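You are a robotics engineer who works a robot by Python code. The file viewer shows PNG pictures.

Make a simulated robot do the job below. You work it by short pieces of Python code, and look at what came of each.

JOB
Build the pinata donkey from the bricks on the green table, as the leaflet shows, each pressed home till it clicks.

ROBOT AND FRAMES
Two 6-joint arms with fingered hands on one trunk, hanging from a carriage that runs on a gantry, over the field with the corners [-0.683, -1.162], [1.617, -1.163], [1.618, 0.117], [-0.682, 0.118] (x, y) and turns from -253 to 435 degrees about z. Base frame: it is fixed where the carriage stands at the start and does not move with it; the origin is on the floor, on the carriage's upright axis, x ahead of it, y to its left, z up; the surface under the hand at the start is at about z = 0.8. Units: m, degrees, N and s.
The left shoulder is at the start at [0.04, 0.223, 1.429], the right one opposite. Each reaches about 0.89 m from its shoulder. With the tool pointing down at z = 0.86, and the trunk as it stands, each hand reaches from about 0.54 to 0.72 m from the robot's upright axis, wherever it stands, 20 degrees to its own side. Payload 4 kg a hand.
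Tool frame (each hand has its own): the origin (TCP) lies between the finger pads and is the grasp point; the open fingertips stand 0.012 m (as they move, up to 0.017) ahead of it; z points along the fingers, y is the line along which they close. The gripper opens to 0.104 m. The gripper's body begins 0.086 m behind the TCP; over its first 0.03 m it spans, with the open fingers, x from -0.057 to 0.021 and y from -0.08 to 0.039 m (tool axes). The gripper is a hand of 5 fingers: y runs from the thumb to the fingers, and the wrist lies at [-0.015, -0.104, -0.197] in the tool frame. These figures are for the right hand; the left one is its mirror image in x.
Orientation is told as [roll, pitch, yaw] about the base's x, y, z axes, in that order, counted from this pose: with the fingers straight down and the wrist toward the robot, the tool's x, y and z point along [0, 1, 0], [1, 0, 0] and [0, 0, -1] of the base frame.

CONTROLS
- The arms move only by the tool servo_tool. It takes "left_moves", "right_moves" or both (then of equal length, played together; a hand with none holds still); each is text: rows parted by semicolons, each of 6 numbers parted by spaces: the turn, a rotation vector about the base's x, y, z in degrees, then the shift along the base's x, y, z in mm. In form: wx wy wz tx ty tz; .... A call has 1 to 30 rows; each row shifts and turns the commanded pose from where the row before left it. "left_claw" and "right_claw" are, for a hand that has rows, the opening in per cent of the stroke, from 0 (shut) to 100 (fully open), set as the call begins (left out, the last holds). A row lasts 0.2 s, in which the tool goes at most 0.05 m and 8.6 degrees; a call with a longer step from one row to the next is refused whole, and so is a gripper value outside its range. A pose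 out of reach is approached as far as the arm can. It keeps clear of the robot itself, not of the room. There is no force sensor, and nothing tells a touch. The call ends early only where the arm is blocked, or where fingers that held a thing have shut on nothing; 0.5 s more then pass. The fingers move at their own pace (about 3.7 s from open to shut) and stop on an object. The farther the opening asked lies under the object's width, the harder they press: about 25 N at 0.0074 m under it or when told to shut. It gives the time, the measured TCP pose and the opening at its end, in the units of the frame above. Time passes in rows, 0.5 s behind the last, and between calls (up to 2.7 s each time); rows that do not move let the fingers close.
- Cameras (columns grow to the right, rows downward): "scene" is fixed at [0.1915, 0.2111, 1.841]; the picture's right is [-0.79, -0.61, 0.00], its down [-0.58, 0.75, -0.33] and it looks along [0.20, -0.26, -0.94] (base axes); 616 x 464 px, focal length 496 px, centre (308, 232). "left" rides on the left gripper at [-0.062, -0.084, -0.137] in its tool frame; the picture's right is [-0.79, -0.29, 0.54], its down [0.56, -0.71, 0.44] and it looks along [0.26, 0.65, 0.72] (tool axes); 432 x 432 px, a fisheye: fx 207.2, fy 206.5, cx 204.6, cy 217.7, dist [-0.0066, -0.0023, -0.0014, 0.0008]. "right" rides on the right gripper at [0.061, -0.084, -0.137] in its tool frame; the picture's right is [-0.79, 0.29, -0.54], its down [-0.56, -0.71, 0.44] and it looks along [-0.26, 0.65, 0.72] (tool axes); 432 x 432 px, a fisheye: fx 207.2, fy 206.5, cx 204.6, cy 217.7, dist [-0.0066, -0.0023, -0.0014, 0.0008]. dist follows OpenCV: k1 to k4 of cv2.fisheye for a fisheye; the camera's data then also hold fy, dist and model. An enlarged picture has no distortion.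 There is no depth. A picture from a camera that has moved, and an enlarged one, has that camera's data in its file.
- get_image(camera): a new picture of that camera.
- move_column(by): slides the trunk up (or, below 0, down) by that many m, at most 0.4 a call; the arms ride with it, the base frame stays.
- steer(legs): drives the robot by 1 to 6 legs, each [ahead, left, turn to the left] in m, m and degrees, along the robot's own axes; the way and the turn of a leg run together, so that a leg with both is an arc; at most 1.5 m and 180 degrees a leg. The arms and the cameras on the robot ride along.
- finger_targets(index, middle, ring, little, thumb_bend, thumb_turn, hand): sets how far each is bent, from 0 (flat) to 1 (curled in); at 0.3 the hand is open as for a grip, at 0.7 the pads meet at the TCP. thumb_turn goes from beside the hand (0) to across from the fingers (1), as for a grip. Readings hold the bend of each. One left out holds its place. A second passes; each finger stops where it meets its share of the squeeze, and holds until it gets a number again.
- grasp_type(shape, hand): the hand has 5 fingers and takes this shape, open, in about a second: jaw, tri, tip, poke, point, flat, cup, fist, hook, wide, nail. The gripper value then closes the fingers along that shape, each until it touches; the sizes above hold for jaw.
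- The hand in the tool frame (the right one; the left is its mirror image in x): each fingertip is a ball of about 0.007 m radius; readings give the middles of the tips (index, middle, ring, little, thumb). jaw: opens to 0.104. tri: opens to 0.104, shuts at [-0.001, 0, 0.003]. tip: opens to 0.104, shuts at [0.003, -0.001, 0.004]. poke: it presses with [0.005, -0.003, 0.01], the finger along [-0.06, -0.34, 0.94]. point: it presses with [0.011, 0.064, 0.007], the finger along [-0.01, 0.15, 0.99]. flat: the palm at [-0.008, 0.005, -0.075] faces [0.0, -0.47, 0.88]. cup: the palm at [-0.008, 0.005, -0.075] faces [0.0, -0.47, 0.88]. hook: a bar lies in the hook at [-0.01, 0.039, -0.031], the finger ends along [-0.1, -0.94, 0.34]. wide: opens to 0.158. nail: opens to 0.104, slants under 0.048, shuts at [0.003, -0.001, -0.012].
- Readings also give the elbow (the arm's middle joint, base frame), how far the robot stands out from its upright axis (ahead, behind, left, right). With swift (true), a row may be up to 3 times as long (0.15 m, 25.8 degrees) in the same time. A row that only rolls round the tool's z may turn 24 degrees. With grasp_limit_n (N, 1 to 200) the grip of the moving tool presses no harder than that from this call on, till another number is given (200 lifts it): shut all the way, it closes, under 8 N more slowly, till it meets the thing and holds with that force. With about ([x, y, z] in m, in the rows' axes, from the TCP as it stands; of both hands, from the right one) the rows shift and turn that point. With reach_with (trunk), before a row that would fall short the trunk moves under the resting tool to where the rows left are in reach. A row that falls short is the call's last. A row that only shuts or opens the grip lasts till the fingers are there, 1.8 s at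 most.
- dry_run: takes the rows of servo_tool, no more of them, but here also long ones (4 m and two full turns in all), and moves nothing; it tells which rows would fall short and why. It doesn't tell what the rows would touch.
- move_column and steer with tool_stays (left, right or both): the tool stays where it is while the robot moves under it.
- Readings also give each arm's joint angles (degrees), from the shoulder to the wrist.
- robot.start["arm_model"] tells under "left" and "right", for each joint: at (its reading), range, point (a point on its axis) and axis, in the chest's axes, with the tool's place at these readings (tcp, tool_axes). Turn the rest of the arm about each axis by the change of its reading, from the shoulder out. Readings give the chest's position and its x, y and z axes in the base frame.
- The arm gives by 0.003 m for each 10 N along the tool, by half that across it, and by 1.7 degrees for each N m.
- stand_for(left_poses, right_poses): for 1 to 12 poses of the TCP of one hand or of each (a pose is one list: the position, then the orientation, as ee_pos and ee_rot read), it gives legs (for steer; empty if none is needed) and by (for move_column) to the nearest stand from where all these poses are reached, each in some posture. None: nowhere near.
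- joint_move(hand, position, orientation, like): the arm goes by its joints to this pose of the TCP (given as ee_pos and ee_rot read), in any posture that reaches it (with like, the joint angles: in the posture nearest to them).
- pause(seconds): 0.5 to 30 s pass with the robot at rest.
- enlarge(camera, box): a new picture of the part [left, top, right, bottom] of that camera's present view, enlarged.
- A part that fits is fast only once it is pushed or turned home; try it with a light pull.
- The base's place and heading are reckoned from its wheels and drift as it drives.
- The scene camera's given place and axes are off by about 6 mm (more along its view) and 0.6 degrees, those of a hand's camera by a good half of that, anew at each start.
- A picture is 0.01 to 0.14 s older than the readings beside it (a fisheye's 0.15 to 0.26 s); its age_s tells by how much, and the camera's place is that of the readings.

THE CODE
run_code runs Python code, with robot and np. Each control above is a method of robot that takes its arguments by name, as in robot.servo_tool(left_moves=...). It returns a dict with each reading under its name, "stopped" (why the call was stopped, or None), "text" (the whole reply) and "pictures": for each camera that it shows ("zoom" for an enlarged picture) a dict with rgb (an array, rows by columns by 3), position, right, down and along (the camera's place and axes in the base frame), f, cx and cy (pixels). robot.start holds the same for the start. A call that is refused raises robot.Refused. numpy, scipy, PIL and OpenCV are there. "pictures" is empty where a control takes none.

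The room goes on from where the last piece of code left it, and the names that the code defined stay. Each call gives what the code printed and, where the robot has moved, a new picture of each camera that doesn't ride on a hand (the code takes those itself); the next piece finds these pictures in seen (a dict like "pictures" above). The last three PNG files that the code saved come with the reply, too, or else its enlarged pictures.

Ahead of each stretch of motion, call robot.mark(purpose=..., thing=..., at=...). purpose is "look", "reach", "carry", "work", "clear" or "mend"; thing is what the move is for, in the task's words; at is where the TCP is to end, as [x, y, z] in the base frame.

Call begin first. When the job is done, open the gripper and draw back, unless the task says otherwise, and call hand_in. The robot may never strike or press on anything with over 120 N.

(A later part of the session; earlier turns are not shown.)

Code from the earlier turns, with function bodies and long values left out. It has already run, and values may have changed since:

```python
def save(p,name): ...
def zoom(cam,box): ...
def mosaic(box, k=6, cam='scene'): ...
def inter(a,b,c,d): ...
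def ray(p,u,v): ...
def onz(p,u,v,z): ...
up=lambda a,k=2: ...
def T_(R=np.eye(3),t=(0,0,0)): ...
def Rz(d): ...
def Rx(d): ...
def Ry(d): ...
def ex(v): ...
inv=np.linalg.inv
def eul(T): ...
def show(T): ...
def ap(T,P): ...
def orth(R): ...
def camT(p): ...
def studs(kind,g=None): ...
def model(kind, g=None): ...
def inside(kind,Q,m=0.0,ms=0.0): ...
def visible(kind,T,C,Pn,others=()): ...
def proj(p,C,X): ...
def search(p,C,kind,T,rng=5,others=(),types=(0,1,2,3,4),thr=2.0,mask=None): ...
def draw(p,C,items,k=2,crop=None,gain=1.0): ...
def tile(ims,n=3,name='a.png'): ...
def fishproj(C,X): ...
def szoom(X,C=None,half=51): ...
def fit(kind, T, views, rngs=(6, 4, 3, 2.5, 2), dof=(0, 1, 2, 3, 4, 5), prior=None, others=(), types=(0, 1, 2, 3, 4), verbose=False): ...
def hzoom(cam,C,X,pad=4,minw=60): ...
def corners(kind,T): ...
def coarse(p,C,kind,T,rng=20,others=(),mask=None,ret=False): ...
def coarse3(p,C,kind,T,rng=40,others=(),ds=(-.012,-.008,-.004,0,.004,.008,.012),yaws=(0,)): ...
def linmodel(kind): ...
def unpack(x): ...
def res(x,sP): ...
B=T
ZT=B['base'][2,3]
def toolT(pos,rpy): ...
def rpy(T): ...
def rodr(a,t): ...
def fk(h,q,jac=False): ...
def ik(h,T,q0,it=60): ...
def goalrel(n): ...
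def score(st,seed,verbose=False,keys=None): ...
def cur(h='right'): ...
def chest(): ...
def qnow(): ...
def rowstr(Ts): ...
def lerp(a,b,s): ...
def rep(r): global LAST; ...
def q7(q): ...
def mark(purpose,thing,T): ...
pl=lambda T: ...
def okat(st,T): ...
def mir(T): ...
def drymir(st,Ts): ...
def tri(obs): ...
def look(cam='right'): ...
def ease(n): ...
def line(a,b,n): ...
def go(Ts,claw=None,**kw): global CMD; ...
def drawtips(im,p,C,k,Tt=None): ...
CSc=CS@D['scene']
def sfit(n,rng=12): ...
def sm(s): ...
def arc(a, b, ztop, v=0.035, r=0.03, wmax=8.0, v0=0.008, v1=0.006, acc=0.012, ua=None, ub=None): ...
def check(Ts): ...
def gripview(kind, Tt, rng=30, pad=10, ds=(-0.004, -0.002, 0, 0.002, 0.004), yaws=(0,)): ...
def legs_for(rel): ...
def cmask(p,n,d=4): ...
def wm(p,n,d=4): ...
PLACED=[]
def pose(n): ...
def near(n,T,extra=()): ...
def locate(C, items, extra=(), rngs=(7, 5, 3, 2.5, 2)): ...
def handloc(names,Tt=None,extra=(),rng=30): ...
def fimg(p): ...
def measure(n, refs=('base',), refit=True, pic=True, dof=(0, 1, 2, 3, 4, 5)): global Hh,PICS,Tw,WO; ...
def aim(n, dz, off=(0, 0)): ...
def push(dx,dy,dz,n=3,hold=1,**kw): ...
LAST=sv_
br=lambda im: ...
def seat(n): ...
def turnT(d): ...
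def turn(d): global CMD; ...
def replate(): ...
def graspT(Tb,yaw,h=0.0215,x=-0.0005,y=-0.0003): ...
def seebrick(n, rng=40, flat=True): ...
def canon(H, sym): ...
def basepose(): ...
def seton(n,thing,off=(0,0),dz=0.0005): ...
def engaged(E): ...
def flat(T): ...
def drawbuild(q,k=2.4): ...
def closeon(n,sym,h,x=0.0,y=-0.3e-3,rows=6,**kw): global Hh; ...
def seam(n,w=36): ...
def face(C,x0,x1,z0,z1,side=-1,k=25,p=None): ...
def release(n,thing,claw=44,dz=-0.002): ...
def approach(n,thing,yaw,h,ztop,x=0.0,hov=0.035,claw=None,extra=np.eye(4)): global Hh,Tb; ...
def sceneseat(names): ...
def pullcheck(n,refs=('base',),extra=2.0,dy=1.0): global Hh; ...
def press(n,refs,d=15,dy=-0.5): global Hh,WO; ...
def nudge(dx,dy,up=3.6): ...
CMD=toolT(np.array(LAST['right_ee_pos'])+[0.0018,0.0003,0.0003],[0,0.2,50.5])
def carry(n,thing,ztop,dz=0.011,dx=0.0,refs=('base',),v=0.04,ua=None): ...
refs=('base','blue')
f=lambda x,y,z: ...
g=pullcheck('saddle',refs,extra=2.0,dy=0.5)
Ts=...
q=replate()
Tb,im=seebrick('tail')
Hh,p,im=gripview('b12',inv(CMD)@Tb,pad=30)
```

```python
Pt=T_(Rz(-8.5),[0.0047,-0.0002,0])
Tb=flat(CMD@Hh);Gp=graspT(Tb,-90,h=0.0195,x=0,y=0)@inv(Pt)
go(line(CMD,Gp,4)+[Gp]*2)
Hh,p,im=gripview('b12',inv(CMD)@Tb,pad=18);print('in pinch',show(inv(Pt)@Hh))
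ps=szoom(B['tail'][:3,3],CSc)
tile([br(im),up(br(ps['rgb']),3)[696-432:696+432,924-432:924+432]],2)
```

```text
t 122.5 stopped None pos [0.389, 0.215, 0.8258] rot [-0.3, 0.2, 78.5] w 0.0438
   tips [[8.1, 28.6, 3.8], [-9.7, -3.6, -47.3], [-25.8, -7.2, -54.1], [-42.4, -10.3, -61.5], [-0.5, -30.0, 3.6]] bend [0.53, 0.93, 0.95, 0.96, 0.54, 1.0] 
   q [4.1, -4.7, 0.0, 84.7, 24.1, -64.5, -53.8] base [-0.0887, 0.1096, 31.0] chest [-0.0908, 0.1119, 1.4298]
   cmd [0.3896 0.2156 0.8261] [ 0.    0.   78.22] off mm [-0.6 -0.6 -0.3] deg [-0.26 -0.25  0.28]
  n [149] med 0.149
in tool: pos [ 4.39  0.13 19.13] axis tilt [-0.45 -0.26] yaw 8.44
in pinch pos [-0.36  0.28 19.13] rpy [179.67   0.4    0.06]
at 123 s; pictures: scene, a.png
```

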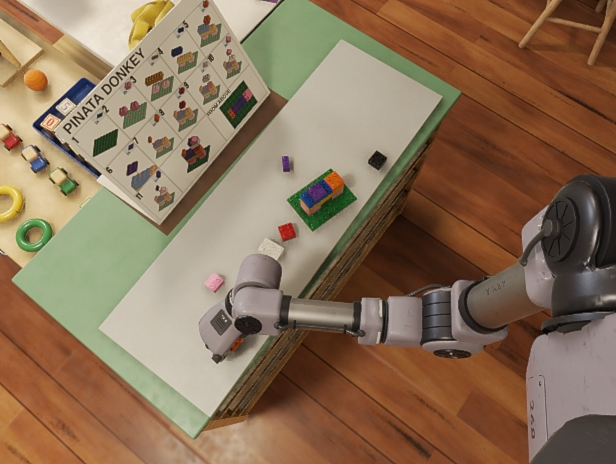

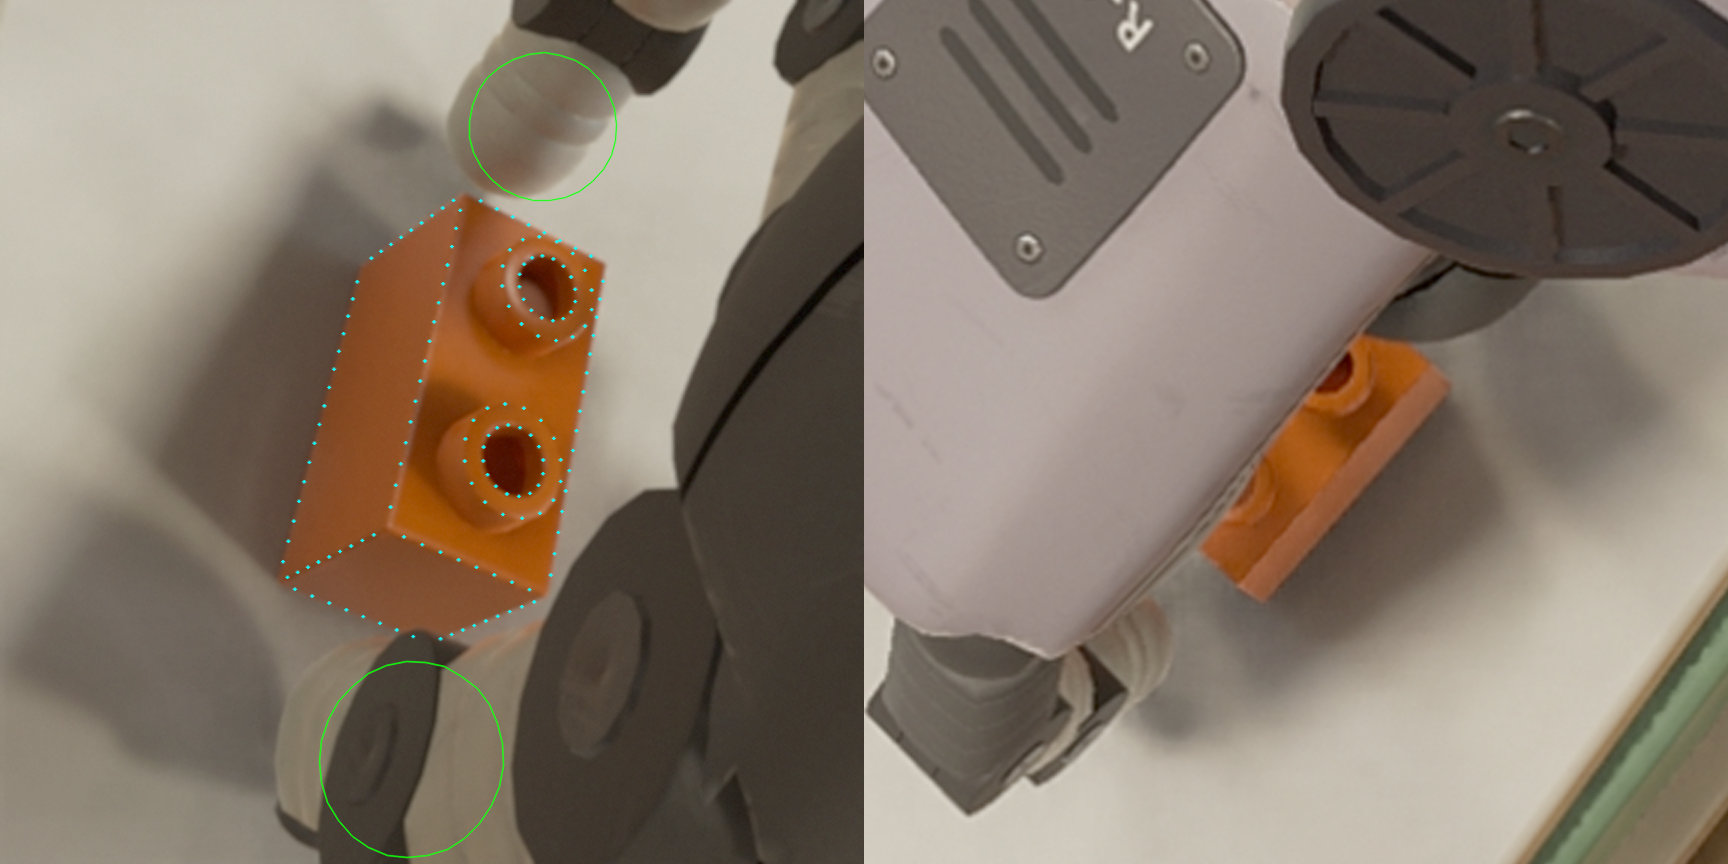

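```python
ok=closeon('tail',180,Hh[2,3],x=Hh[0,3],y=Hh[1,3]);print(ok,'in pinch',show(inv(Pt)@Hh))
if ok:
    OFF=np.array([-0.0009,0.0002,-0.0002])
    E=carry('tail','orange 1x2 brick (tail)',0.925,dz=0.011,dx=-0.003,refs=('base','saddle','blue'),v=0.04)
```

```text
t 124.0 stopped None pos [0.3888, 0.2149, 0.8258] rot [-0.3, 0.2, 78.5] w 0.0248
   tips [[7.0, 19.3, 4.3], [-10.0, -3.3, -52.5], [-25.9, -7.0, -60.4], [-42.1, -10.3, -64.6], [-5.2, -18.8, 2.2]] bend [0.61, 0.96, 0.98, 0.99, 0.6, 1.0] 
   q [4.0, -4.7, 0.0, 84.7, 24.1, -64.5, -53.8] base [-0.0887, 0.1096, 31.0] chest [-0.0908, 0.1118, 1.4298]
   cmd [0.3896 0.2156 0.8261] [ 0.    0.   78.22] off mm [-0.8 -0.7 -0.3] deg [-0.26 -0.25  0.28]
  n [135] med 0.195
in tool: pos [ 2.72  1.67 18.32] axis tilt [0.72 1.  ] yaw 15.79
True in pinch pos [-2.23  1.56 18.32] rpy [178.84   0.42 172.71]
22 rows: every row is in reach | sv min 0.090 j2 min -6 err 0.0000
t 128.6 stopped None pos [0.4432, -0.1041, 0.8988] rot [0.6, -0.8, -31.0] w 0.0248
   tips [[8.4, 19.8, 4.3], [-10.4, -1.9, -58.9], [-26.5, -4.3, -65.6], [-43.8, -6.6, -70.0], [0.2, -19.3, 2.4]] bend [0.61, 1.0, 1.0, 1.0, 0.6, 1.0] 
   q [-18.3, 20.1, 0.0, 104.1, -17.0, -71.8, 74.9] base [-0.0887, 0.1096, 31.0] chest [-0.0908, 0.1118, 1.4298]
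   cmd [ 0.4462 -0.1058  0.9   ] [  0.72  -1.   -31.17] off mm [-3.   1.7 -1.2] deg [-0.    0.23  0.17]
  n [130] med 0.181
  locate n [900] med 0.208
  locate n [839, 22, 39] med 0.161
  locate n [841, 28, 38, 71, 28, 40] med 0.171
  in tool pos [ 4.66  0.72 17.72] rpy [179.22   0.15 169.29]
  tool seen [ 0.445  -0.1035  0.8996] [  0.59  -0.7  -31.08] minus cmd [-1.2  2.3 -0.4]
  hand  view, from goal pos [-7.05 -1.37 11.4 ] rpy [ 0.01  0.3  -4.98]
  scene view, from goal [-6.87 -1.26 11.4 ] 48 | plate moved pos [-0.  0.  0.] rpy [ 0.  0. -0.]
at 129 s; pictures: scene, a.png
```

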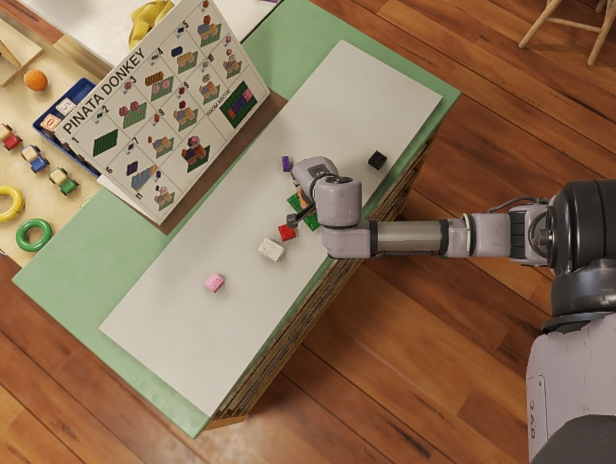

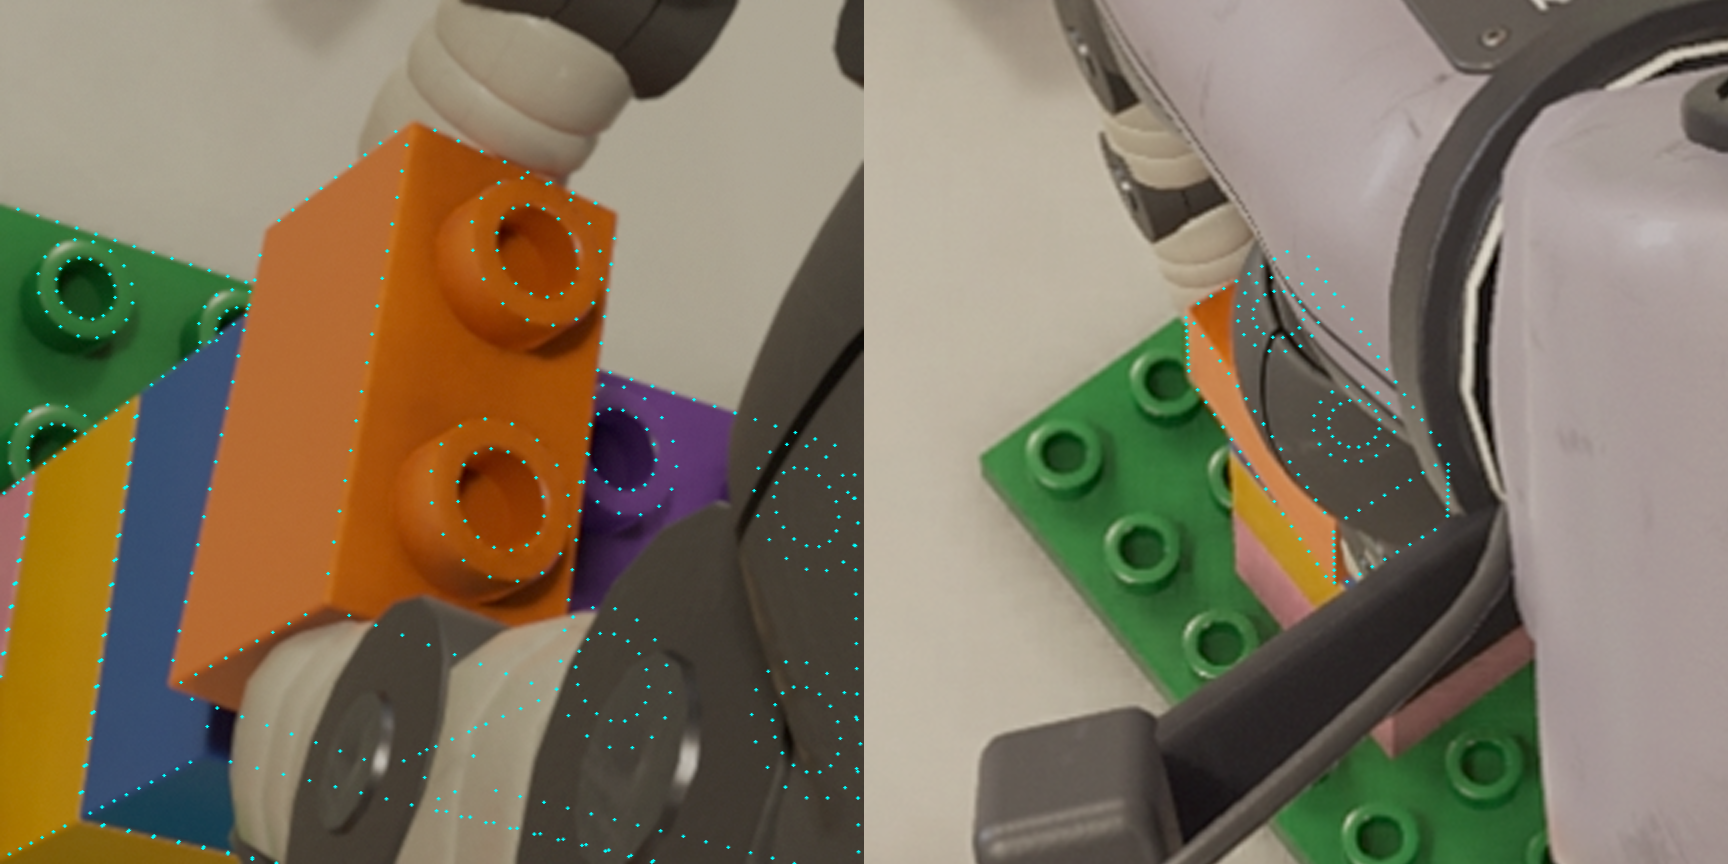

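```python
refs=('base','saddle','blue')
a=aim('tail',0.008,off=(-0.0006,0));go(line(CMD,a,3)+[a,a,a])
E=measure('tail',refs)
```

```text
t 129.9 stopped None pos [0.4448, -0.1125, 0.8954] rot [0.4, -0.9, -26.0] w 0.0248
   tips [[8.4, 19.8, 4.3], [-10.4, -1.9, -58.9], [-26.5, -4.3, -65.6], [-43.8, -6.6, -70.0], [0.2, -19.3, 2.4]] bend [0.61, 1.0, 1.0, 1.0, 0.6, 1.0] 
   q [-20.5, 22.5, 0.0, 104.2, -14.9, -67.4, 72.6] base [-0.0887, 0.1096, 31.0] chest [-0.0908, 0.1118, 1.4298]
   cmd [ 0.4462 -0.1126  0.8966] [  0.39  -1.05 -26.19] off mm [-1.4  0.1 -1.2] deg [0.07 0.13 0.19]
  n [124] med 0.218
  locate n [923] med 0.209
  locate n [814, 9, 64] med 0.159
  locate n [815, 18, 63, 51, 19, 55] med 0.165
  in tool pos [ 4.72  0.85 17.96] rpy [179.18   0.06 169.54]
  tool seen [ 0.4456 -0.1108  0.8958] [  0.48  -1.03 -25.99] minus cmd [-0.6  1.7 -0.8]
  hand  view, from goal pos [-0.27  0.98  7.35] rpy [ 0.29  0.23 -0.14]
  scene view, from goal [0.03 1.26 7.35] 69 | plate moved pos [ 0.   -0.02  0.  ] rpy [ 0.    0.   -0.02]
at 130 s; pictures: scene, a.png
```

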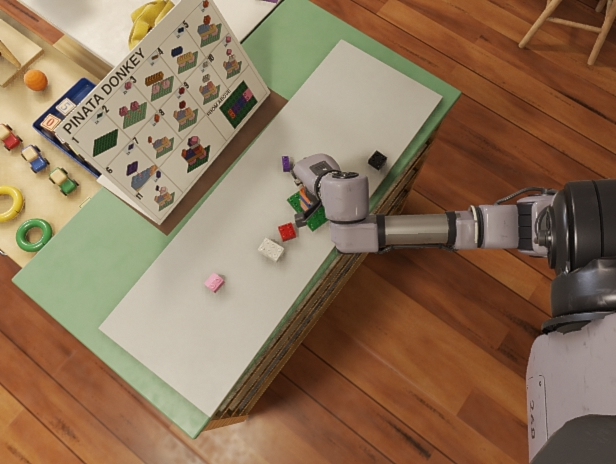

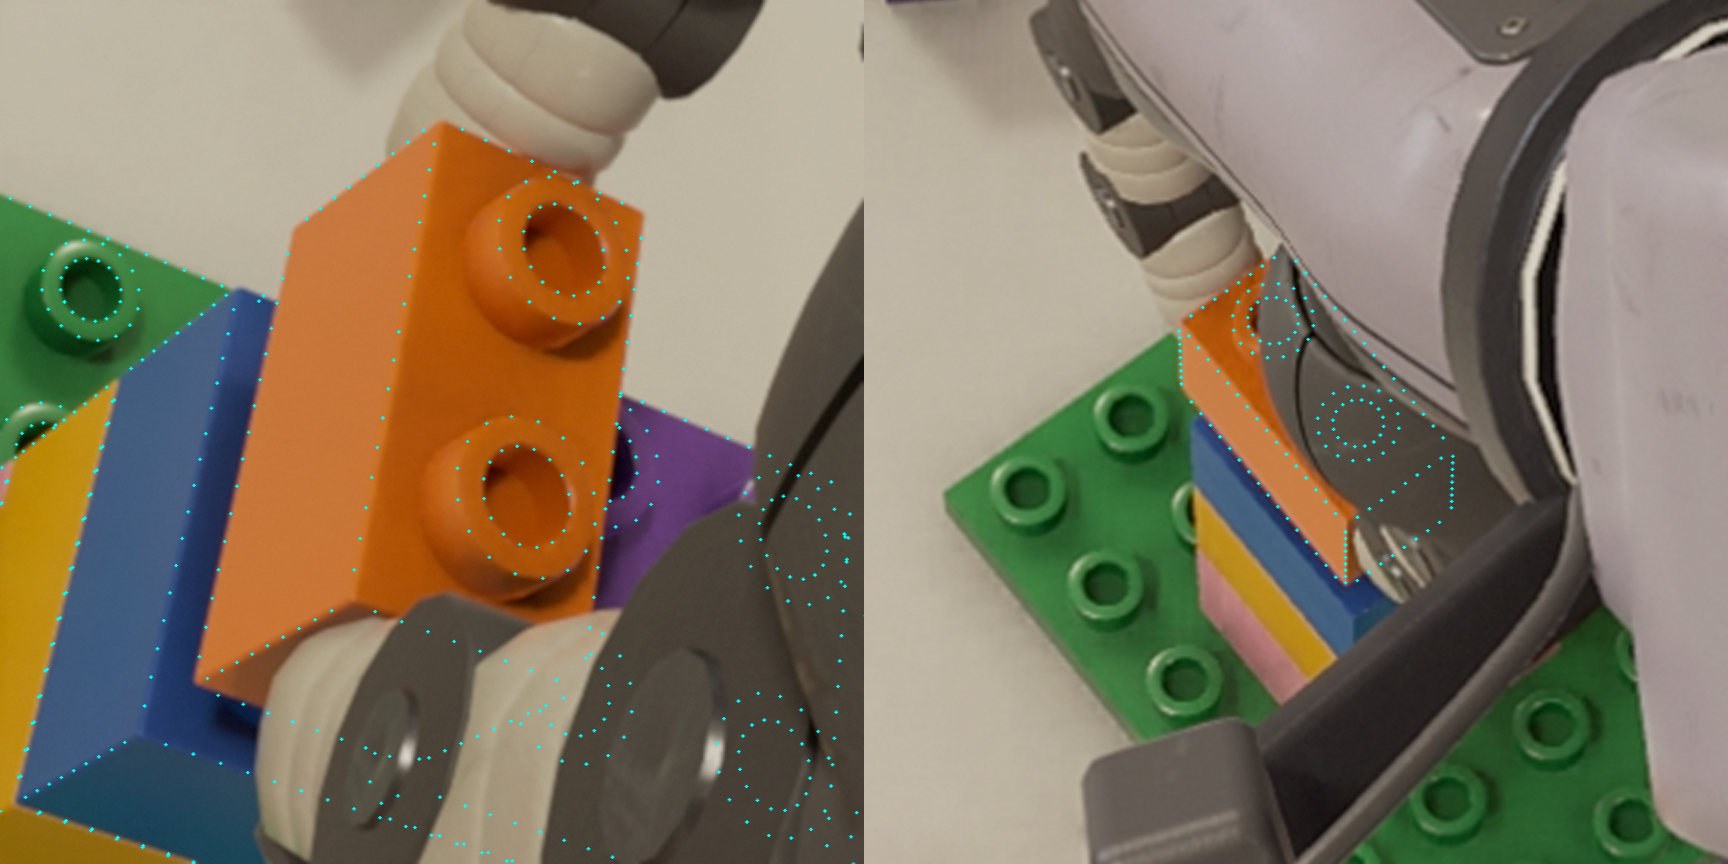

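```python
a=[aim('tail',z,(x_,-0.0001)) for z,x_ in ((0.0073,-0.0005),(0.006,-0.0005),(0.0045,-0.0003),(0.003,-0.0002),(0.001,-0.0002),(0.001,-0.0002))]
mark('work','orange 1x2 brick (tail)',aim('tail',0));go(a)
E=measure('tail',refs)
if engaged(E): g=press('tail',refs,11)
```

```text
t 131.2 stopped None pos [0.4447, -0.112, 0.8931] rot [0.2, -0.7, -25.9] w 0.0249
   tips [[8.4, 19.8, 4.3], [-10.4, -1.9, -58.9], [-26.5, -4.3, -65.6], [-43.8, -6.6, -70.0], [0.2, -19.3, 2.4]] bend [0.61, 1.0, 1.0, 1.0, 0.6, 1.0] 
   q [-20.2, 22.2, 0.0, 103.6, -15.0, -67.3, 72.2] base [-0.0888, 0.1096, 31.0] chest [-0.0906, 0.1118, 1.4299]
   cmd [ 0.4453 -0.1123  0.8903] [  0.12  -0.81 -26.05] off mm [-0.6  0.3  2.8] deg [0.12 0.06 0.15]
  n [125] med 0.2
  locate n [931] med 0.205
  locate n [839, 23, 62] med 0.167
  locate n [839, 23, 62, 51, 21, 57] med 0.178
  in tool pos [ 4.72  0.65 17.56] rpy [178.42   0.25 169.63]
  tool seen [ 0.4452 -0.1108  0.893 ] [  0.07  -0.82 -25.97] minus cmd [-0.1  1.5  2.7]
  hand  view, from goal pos [-0.11  0.31  4.94] rpy [-0.76 -0.34 -0.22]
  scene view, from goal [0.19 0.61 4.94] 67 | plate moved pos [0.02 0.   0.  ] rpy [ 0.    0.   -0.02]
at 131 s; pictures: scene, a.png
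```

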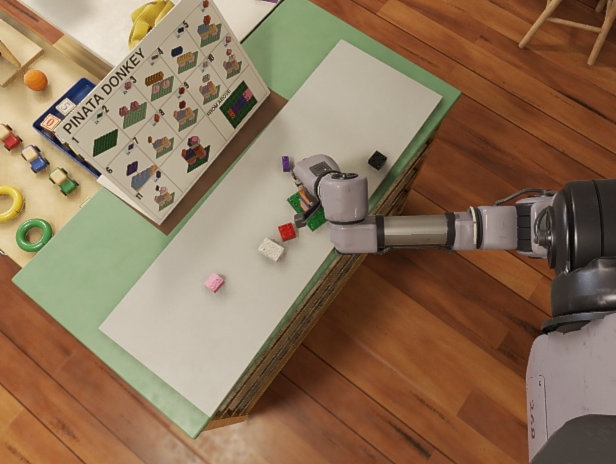

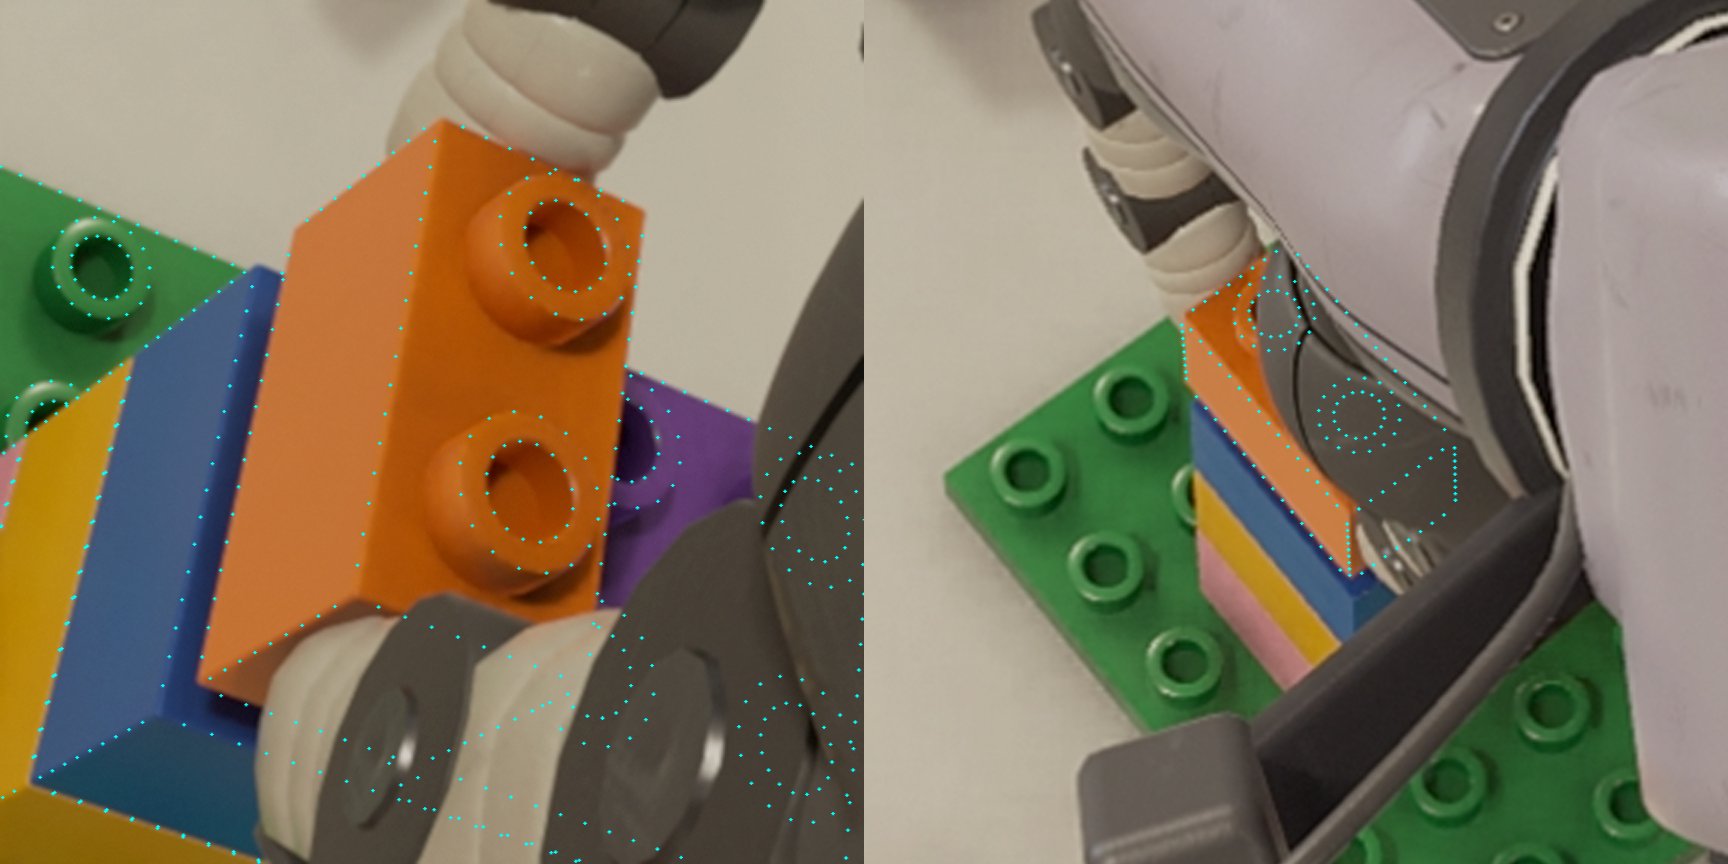

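```python
nudge(-0.15,-0.85,up=3.5)
E=measure('tail',refs)
if abs(E[0,3])<0.0007 and abs(E[1,3])<0.0008 and E[2,3]<0.0044: g=press('tail',refs,11)
```

```text
t 132.5 stopped None pos [0.4427, -0.1122, 0.8917] rot [0.0, -0.9, -26.0] w 0.0249
   tips [[8.4, 19.8, 4.3], [-10.4, -1.9, -58.9], [-26.5, -4.3, -65.6], [-43.8, -6.6, -70.0], [0.2, -19.3, 2.4]] bend [0.61, 1.0, 1.0, 1.0, 0.6, 1.0] 
   q [-20.3, 22.0, 0.0, 103.5, -15.3, -67.2, 72.2] base [-0.0888, 0.1096, 31.0] chest [-0.0907, 0.1118, 1.4299]
   cmd [ 0.4445 -0.1119  0.8903] [  0.12  -0.81 -26.05] off mm [-1.8 -0.3  1.4] deg [-0.15 -0.03  0.05]
  n [127] med 0.214
  locate n [887] med 0.188
  locate n [795, 25, 60] med 0.149
  locate n [797, 26, 60, 55, 27, 61] med 0.174
  in tool pos [ 4.96  0.7  17.56] rpy [179.07  -0.59 169.68]
  tool seen [ 0.4442 -0.1104  0.8919] [  0.03  -0.86 -25.97] minus cmd [-0.3  1.5  1.6]
  hand  view, from goal pos [-0.47 -0.69  3.85] rpy [-0.08  0.47 -0.25]
  scene view, from goal [-0.13 -0.36  3.85] 70 | plate moved pos [ 0.2  -0.03  0.  ] rpy [ 0.    0.   -0.01]
t 134.2 stopped None pos [0.4454, -0.1099, 0.8868] rot [0.2, -1.0, -26.0] w 0.0255
   tips [[7.1, 17.4, 3.0], [-10.4, -1.9, -58.9], [-26.5, -4.3, -65.6], [-43.8, -6.6, -70.0], [-1.6, -20.4, 2.0]] bend [0.62, 1.0, 1.0, 1.0, 0.59, 1.0] 
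   q [-19.9, 21.4, 0.0, 102.3, -16.0, -66.0, 72.5] base [-0.0887, 0.1097, 31.0] chest [-0.0904, 0.1117, 1.4298]
   cmd [ 0.444  -0.1118  0.8793] [  0.12  -0.81 -26.05] off mm [1.4 1.9 7.5] deg [-0.01 -0.21  0.05]
  n [121] med 0.228
  locate n [909] med 0.193
  locate n [812, 29, 59] med 0.149
  locate n [810, 31, 59, 58, 32, 59] med 0.172
  in tool pos [ 4.13 -0.33 15.98] rpy [178.65   0.51 169.65]
  tool seen [ 0.4456 -0.1103  0.887 ] [  0.25  -1.05 -25.89] minus cmd [1.6 1.5 7.8]
  hand  view, from goal pos [-0.33 -0.45  0.55] rpy [-0.26 -0.45 -0.16]
  scene view, from goal [-0.24 -0.1   0.55] 64 | plate moved pos [0.14 0.02 0.  ] rpy [ 0.    0.   -0.03]
  seat: gap -0.16 mm | with tilt pos [-0.06 -0.02 -0.16] rpy [-0.1   0.33 -0.  ]
at 134 s; pictures: scene, a.png
```

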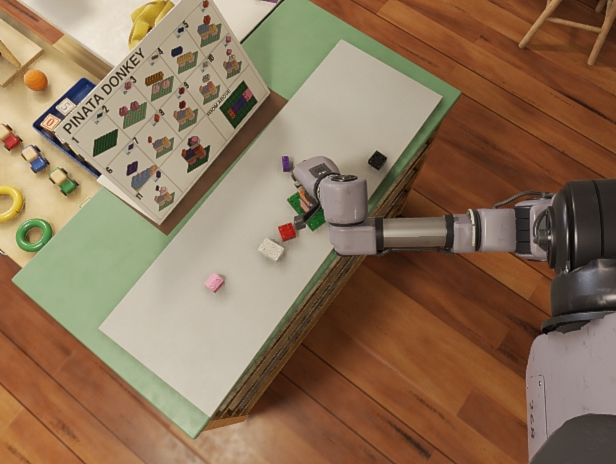

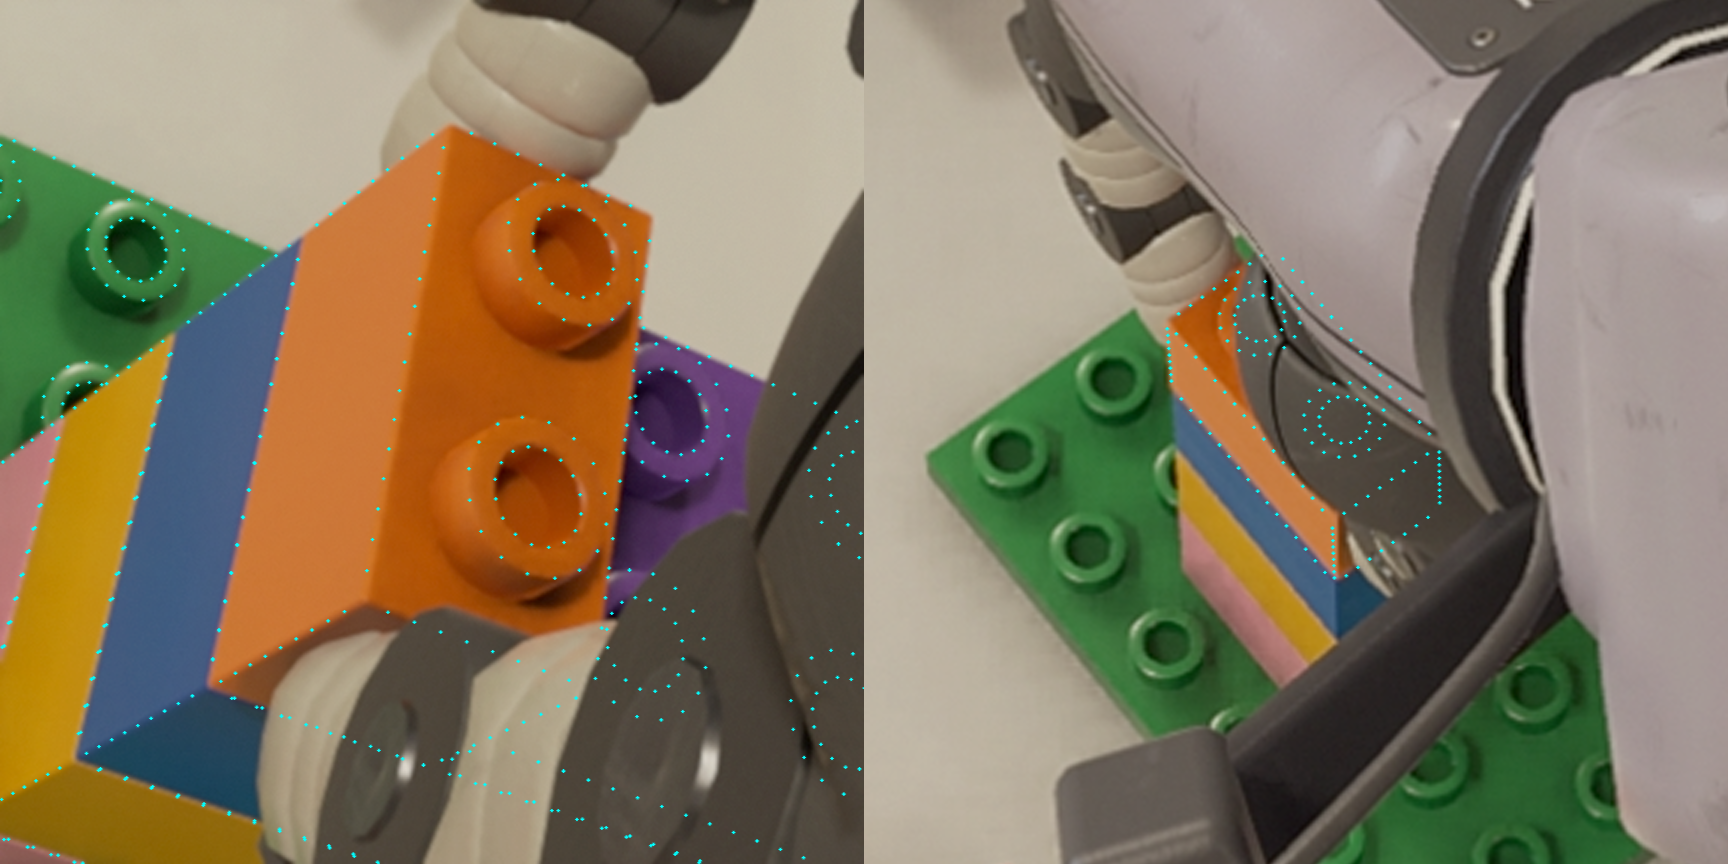

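```python
Hh=T_(t=[0,0.0005,0.001])@Hh
g=pullcheck('tail',refs,extra=2.0,dy=0.8)
if g<0.0005 and LAST['stopped'] is None:
    release('tail','orange 1x2 brick (tail)',claw=46,dz=-0.0015)
    Gp=B['red']@toolT([0,0,0.0135],[0,0,90])@T_(Ry(-10))@T_(t=[0.0,0.0003,-0.006])
    print(rpy(Gp),'wrist',ap(Gp,[-0.015,-0.104,-0.197]),'upright',ap(graspT(B['red'],90),[-0.015,-0.104,-0.197]))
    Hov=Gp.copy();Hov[2,3]=0.925
    Ts=arc(CMD,Hov,0.928,v=0.035,v1=0.012,r=0.02)
    if check(Ts+[T_(t=[0,0,.066])@Gp,T_(t=[0,0,.033])@Gp,Gp]) and ap(Gp,[0,0,-.1])[1]>Gp[1,3]:
        mark('reach','red 2x2 brick',Gp);go(Ts)
        rep(robot.grasp_type(shape='tri',hand='right'))
        Tb,im=seebrick('red');tile([up(look()['rgb']),im],2)
        q=replate()
```

```text
t 135.3 stopped None pos [0.4436, -0.1129, 0.887] rot [0.0, -0.7, -26.1] w 0.0254
   tips [[7.1, 17.4, 3.0], [-10.4, -1.9, -58.9], [-26.5, -4.3, -65.6], [-43.8, -6.6, -70.0], [-5.5, -19.1, 1.7]] bend [0.62, 1.0, 1.0, 1.0, 0.59, 1.0] 
   q [-20.2, 21.8, 0.0, 102.9, -15.5, -66.8, 72.4] base [-0.0887, 0.1096, 31.0] chest [-0.0908, 0.1118, 1.4297]
   cmd [ 0.4448 -0.112   0.889 ] [  0.12  -0.81 -26.05] off mm [-1.2 -0.9 -2. ] deg [-0.06  0.15 -0.05]
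  n [71] med 0.319
  locate n [569] med 0.93
  locate n [395, 2, 14] med 0.453
  locate n [397, 16, 11, 14, 14, 11] med 0.449
  in tool pos [ 3.17 -0.28 16.29] rpy [179.11   0.89 167.21]
  tool seen [ 0.4462 -0.1067  0.8898] [  1.02  -0.47 -26.81] minus cmd [1.4 5.3 0.8]
  hand  view, from goal pos [-3.29 -1.02  3.06] rpy [-0.2   0.01  1.37]
  scene view, from goal [-0.76 -2.17  3.06] 28 | plate moved pos [-0.8  -0.22  0.  ] rpy [0.   0.   0.86]
  seat: gap 1.48 mm | with tilt pos [ 0.36 -0.14  1.27] rpy [-0.69 -1.84  0.01]
   plate lifted by about -0.8 mm
at 135 s; pictures: scene, 542_zoom.png, 543_zoom.png, 544_zoom.png
```

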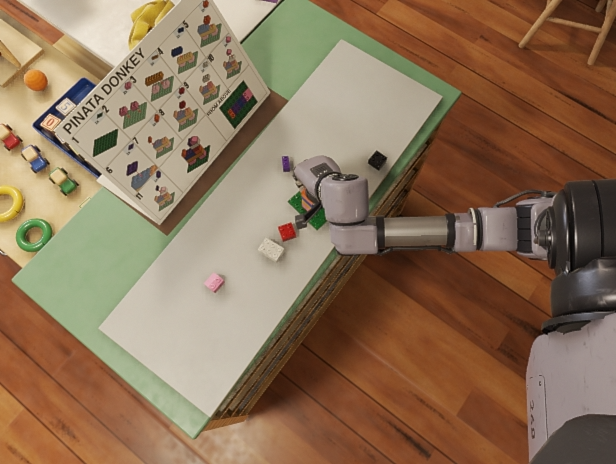

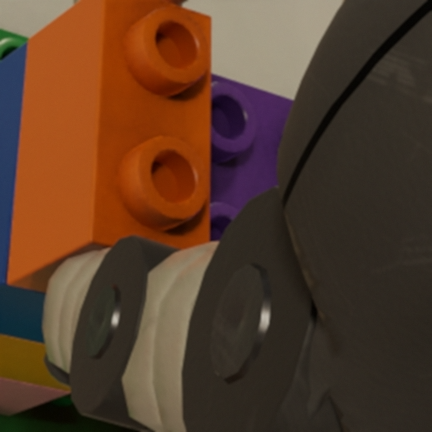

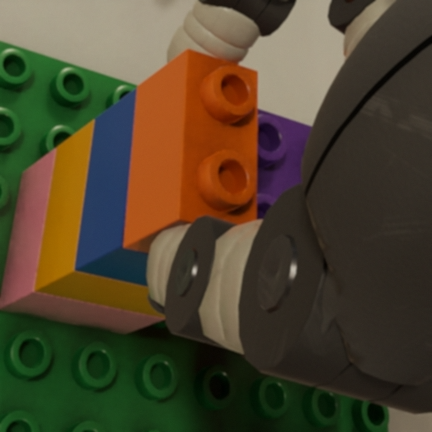

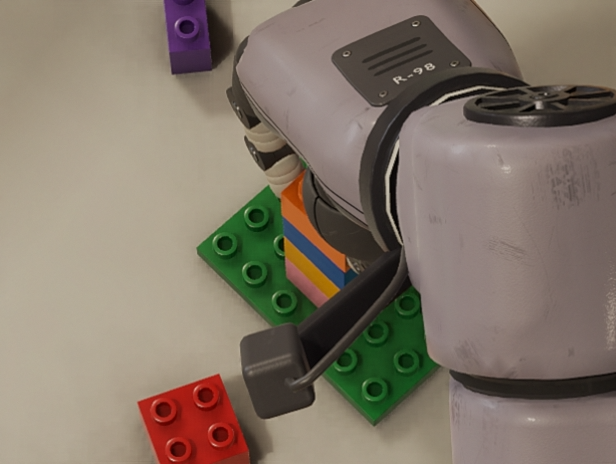

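```python
def replate(yaws=(0,),rng=14):
    q=szoom(B['base'][:3,3],CSc);w=wm(q,'base',2);old=B['base'].copy();r=[]
    for y in yaws:
        B['base']=old@T_(Rz(y));r.append(coarse(w,CSc,'base',B['base'],rng,near('base',B['base']),ret=True))
    T=max(r,key=lambda a:a[1])[0];d=T[:3,3]-CSc[:3,3];T[:3,3]+=d*(ZT-T[2,3])/d[2];B['base']=T
    T,_=fit('base',T,[(w,CSc)],dof=(2,3,4),rngs=(6,4,3,2,2),others=near('base',T),verbose=True);print('plate moved',show(inv(old)@T),'now',show(T));B['base']=T;return q
q=replate(yaws=np.arange(-12,12.1,1.5),rng=30)
Hh=inv(T_(t=[-0.0003,0.0015,-0.001])@CMD)@B['base']@goalrel('tail')
E=measure('tail',refs);g=seat('tail')
```

```text
n [413] med 0.185
plate moved pos [3.99 2.54 0.  ] rpy [0.   0.   6.19] now pos [ 438.54 -150.07  806.42] rpy [  0.     0.   -99.19]
  n [122] med 0.282
  locate n [903] med 0.197
  locate n [869, 37, 50] med 0.153
  locate n [871, 38, 51, 58, 35, 47] med 0.175
  in tool pos [ 2.31  0.37 17.3 ] rpy [178.54   0.05 162.67]
  tool seen [ 0.443  -0.1122  0.8882] [  0.12  -1.13 -25.23] minus cmd [-1.7 -0.2 -0.9]
  hand  view, from goal pos [-0.18 -0.28  0.37] rpy [-0.34 -0.27  1.29]
  scene view, from goal [-0.12  0.44  0.37] 58 | plate moved pos [ 0.02 -0.02  0.  ] rpy [0.   0.   0.02]
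  seat: gap 0.14 mm | with tilt pos [-0.07 -0.12 -0.06] rpy [-0.61  0.33 -0.  ]
at 135 s; pictures: a.png
```

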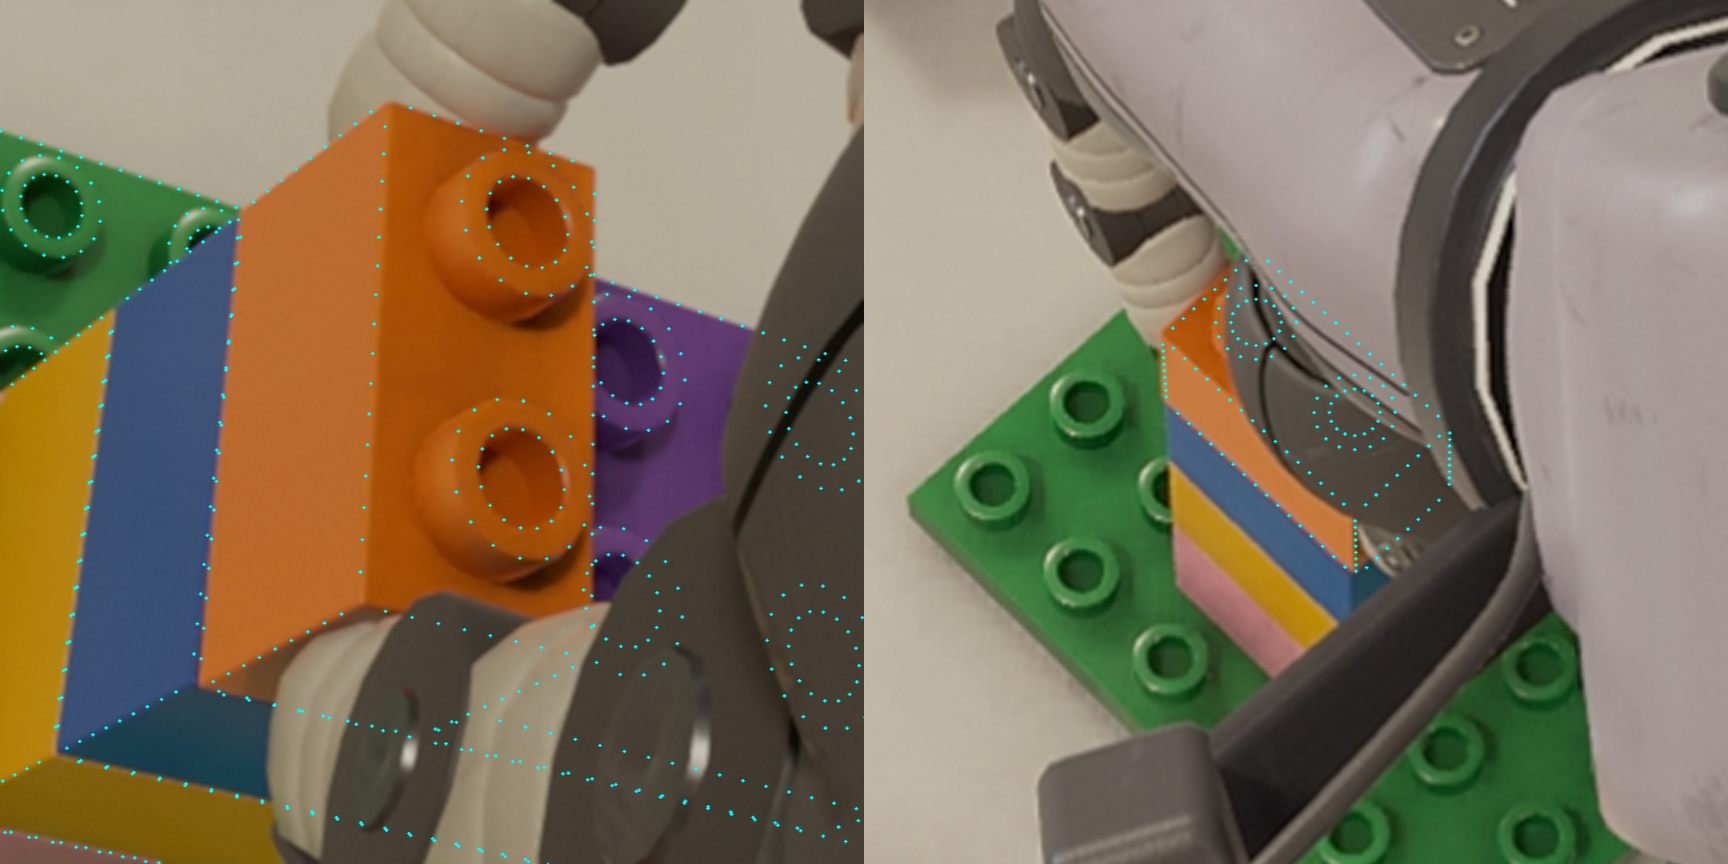

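```python
release('tail','orange 1x2 brick (tail)',claw=46,dz=-0.0015)
PLACED.remove('tail');q=replate(yaws=np.arange(-8,8.1,1.),rng=24)
Hh=inv(T_(t=[-0.001,0.0005,-0.001])@CMD)@B['base']@goalrel('tail')
E=measure('tail',refs);g=seat('tail');PLACED.append('tail')
if g<0.0004:
    Gp=B['red']@toolT([0,0,0.0135],[0,0,90])@T_(Ry(-10))@T_(t=[0.0,0.0003,-0.006])
    print(rpy(Gp),'wrist',ap(Gp,[-0.015,-0.104,-0.197]),'upright',ap(graspT(B['red'],90),[-0.015,-0.104,-0.197]))
    Hov=Gp.copy();Hov[2,3]=0.925
    Ts=arc(CMD,Hov,0.928,v=0.035,v1=0.012,r=0.02)
    if check(Ts+[T_(t=[0,0,.066])@Gp,T_(t=[0,0,.033])@Gp,Gp]) and ap(Gp,[0,0,-.1])[1]>Gp[1,3]:
        mark('reach','red 2x2 brick',Gp);go(Ts)
        rep(robot.grasp_type(shape='tri',hand='right'))
        Tb,im=seebrick('red');tile([up(look()['rgb']),im],2)
        q=replate()
```

```text
t 136.3 stopped None pos [0.4431, -0.1123, 0.8861] rot [0.0, -0.7, -26.0] w 0.0405
   tips [[7.9, 26.1, 3.7], [-9.7, -3.3, -57.6], [-27.3, -5.6, -64.7], [-43.6, -8.1, -69.3], [-3.9, -26.6, 2.0]] bend [0.56, 0.99, 1.0, 1.0, 0.57, 1.0] 
   q [-20.1, 21.8, 0.0, 102.6, -15.5, -66.5, 72.3] base [-0.0887, 0.1096, 31.0] chest [-0.0908, 0.1119, 1.4298]
   cmd [ 0.4448 -0.112   0.8875] [  0.12  -0.81 -26.05] off mm [-1.7 -0.3 -1.4] deg [-0.06  0.15  0.05]
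  n [428] med 0.175
plate moved pos [-0.59  0.29  0.  ] rpy [0.   0.   0.15] now pos [ 438.91 -149.53  806.42] rpy [  0.     0.   -99.05]
  n [132] med 0.301
  locate n [838] med 0.196
  locate n [816, 35, 51] med 0.171
  locate n [818, 36, 51, 71, 39, 51] med 0.18
  in tool pos [ 1.85 -0.4  16.17] rpy [178.83   0.23 162.66]
  tool seen [ 0.4441 -0.1113  0.8874] [  0.03  -0.76 -26.04] minus cmd [-0.7  0.7 -0.1]
  hand  view, from goal pos [-0.42 -0.51  0.73] rpy [-0.43 -0.42  0.34]
  scene view, from goal [-0.25 -0.28  0.73] 52 | plate moved pos [ 0.03 -0.05  0.  ] rpy [ 0.  0. -0.]
  seat: gap -0.05 mm | with tilt pos [-0.02 -0.03 -0.09] rpy [-0.16  0.09 -0.  ]
[-10.       0.     -32.6727] wrist [0.374  0.038  1.0224] upright [0.3551 0.0086 1.0249]
9 rows: every row is in reach | sv min 0.090 j2 min 4 err 0.0000
t 138.2 stopped None pos [0.4498, -0.0341, 0.9243] rot [-9.9, 0.2, -32.4] w 0.0479
   tips [[7.6, 30.4, 3.4], [-10.3, -4.5, -46.3], [-25.7, -6.6, -55.1], [-42.2, -9.3, -61.8], [-0.4, -32.2, 2.4]] bend [0.52, 0.93, 0.95, 0.96, 0.52, 1.0] 
   q [-3.4, 5.4, 0.0, 98.7, -31.5, -86.6, 60.6] base [-0.0887, 0.1096, 31.0] chest [-0.0908, 0.1119, 1.4298]
   cmd [ 0.451  -0.0345  0.925 ] [-10.     0.   -32.67] off mm [-1.2  0.4 -0.7] deg [0.19 0.11 0.27]
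t 139.1 stopped None pos [0.4496, -0.0344, 0.9241] rot [-9.9, 0.2, -32.4] w 0.0948
   tips [[11.4, 56.7, 2.1], [-9.8, 53.1, 4.1], [-25.7, -6.6, -55.1], [-42.2, -9.3, -61.8], [-0.2, -60.1, 1.6]] bend [0.31, 0.35, 0.95, 0.96, 0.34, 0.98] 
   q [-3.4, 5.5, 0.0, 98.7, -31.5, -86.5, 60.6] base [-0.0887, 0.1096, 31.0] chest [-0.0908, 0.1118, 1.4298]
  n [243] med 0.155
red seen pos [449.52 -36.94 807.1 ] rpy [   0.1    -0.27 -123.01] | expected pos [450.2  -35.22 806.42] rpy [   0.      0.   -122.67]
  n [782] med 0.131
plate moved pos [0.   0.02 0.  ] rpy [0.   0.   0.04] now pos [ 438.94 -149.53  806.42] rpy [  0.   0. -99.]
at 139 s; pictures: scene, a.png
```

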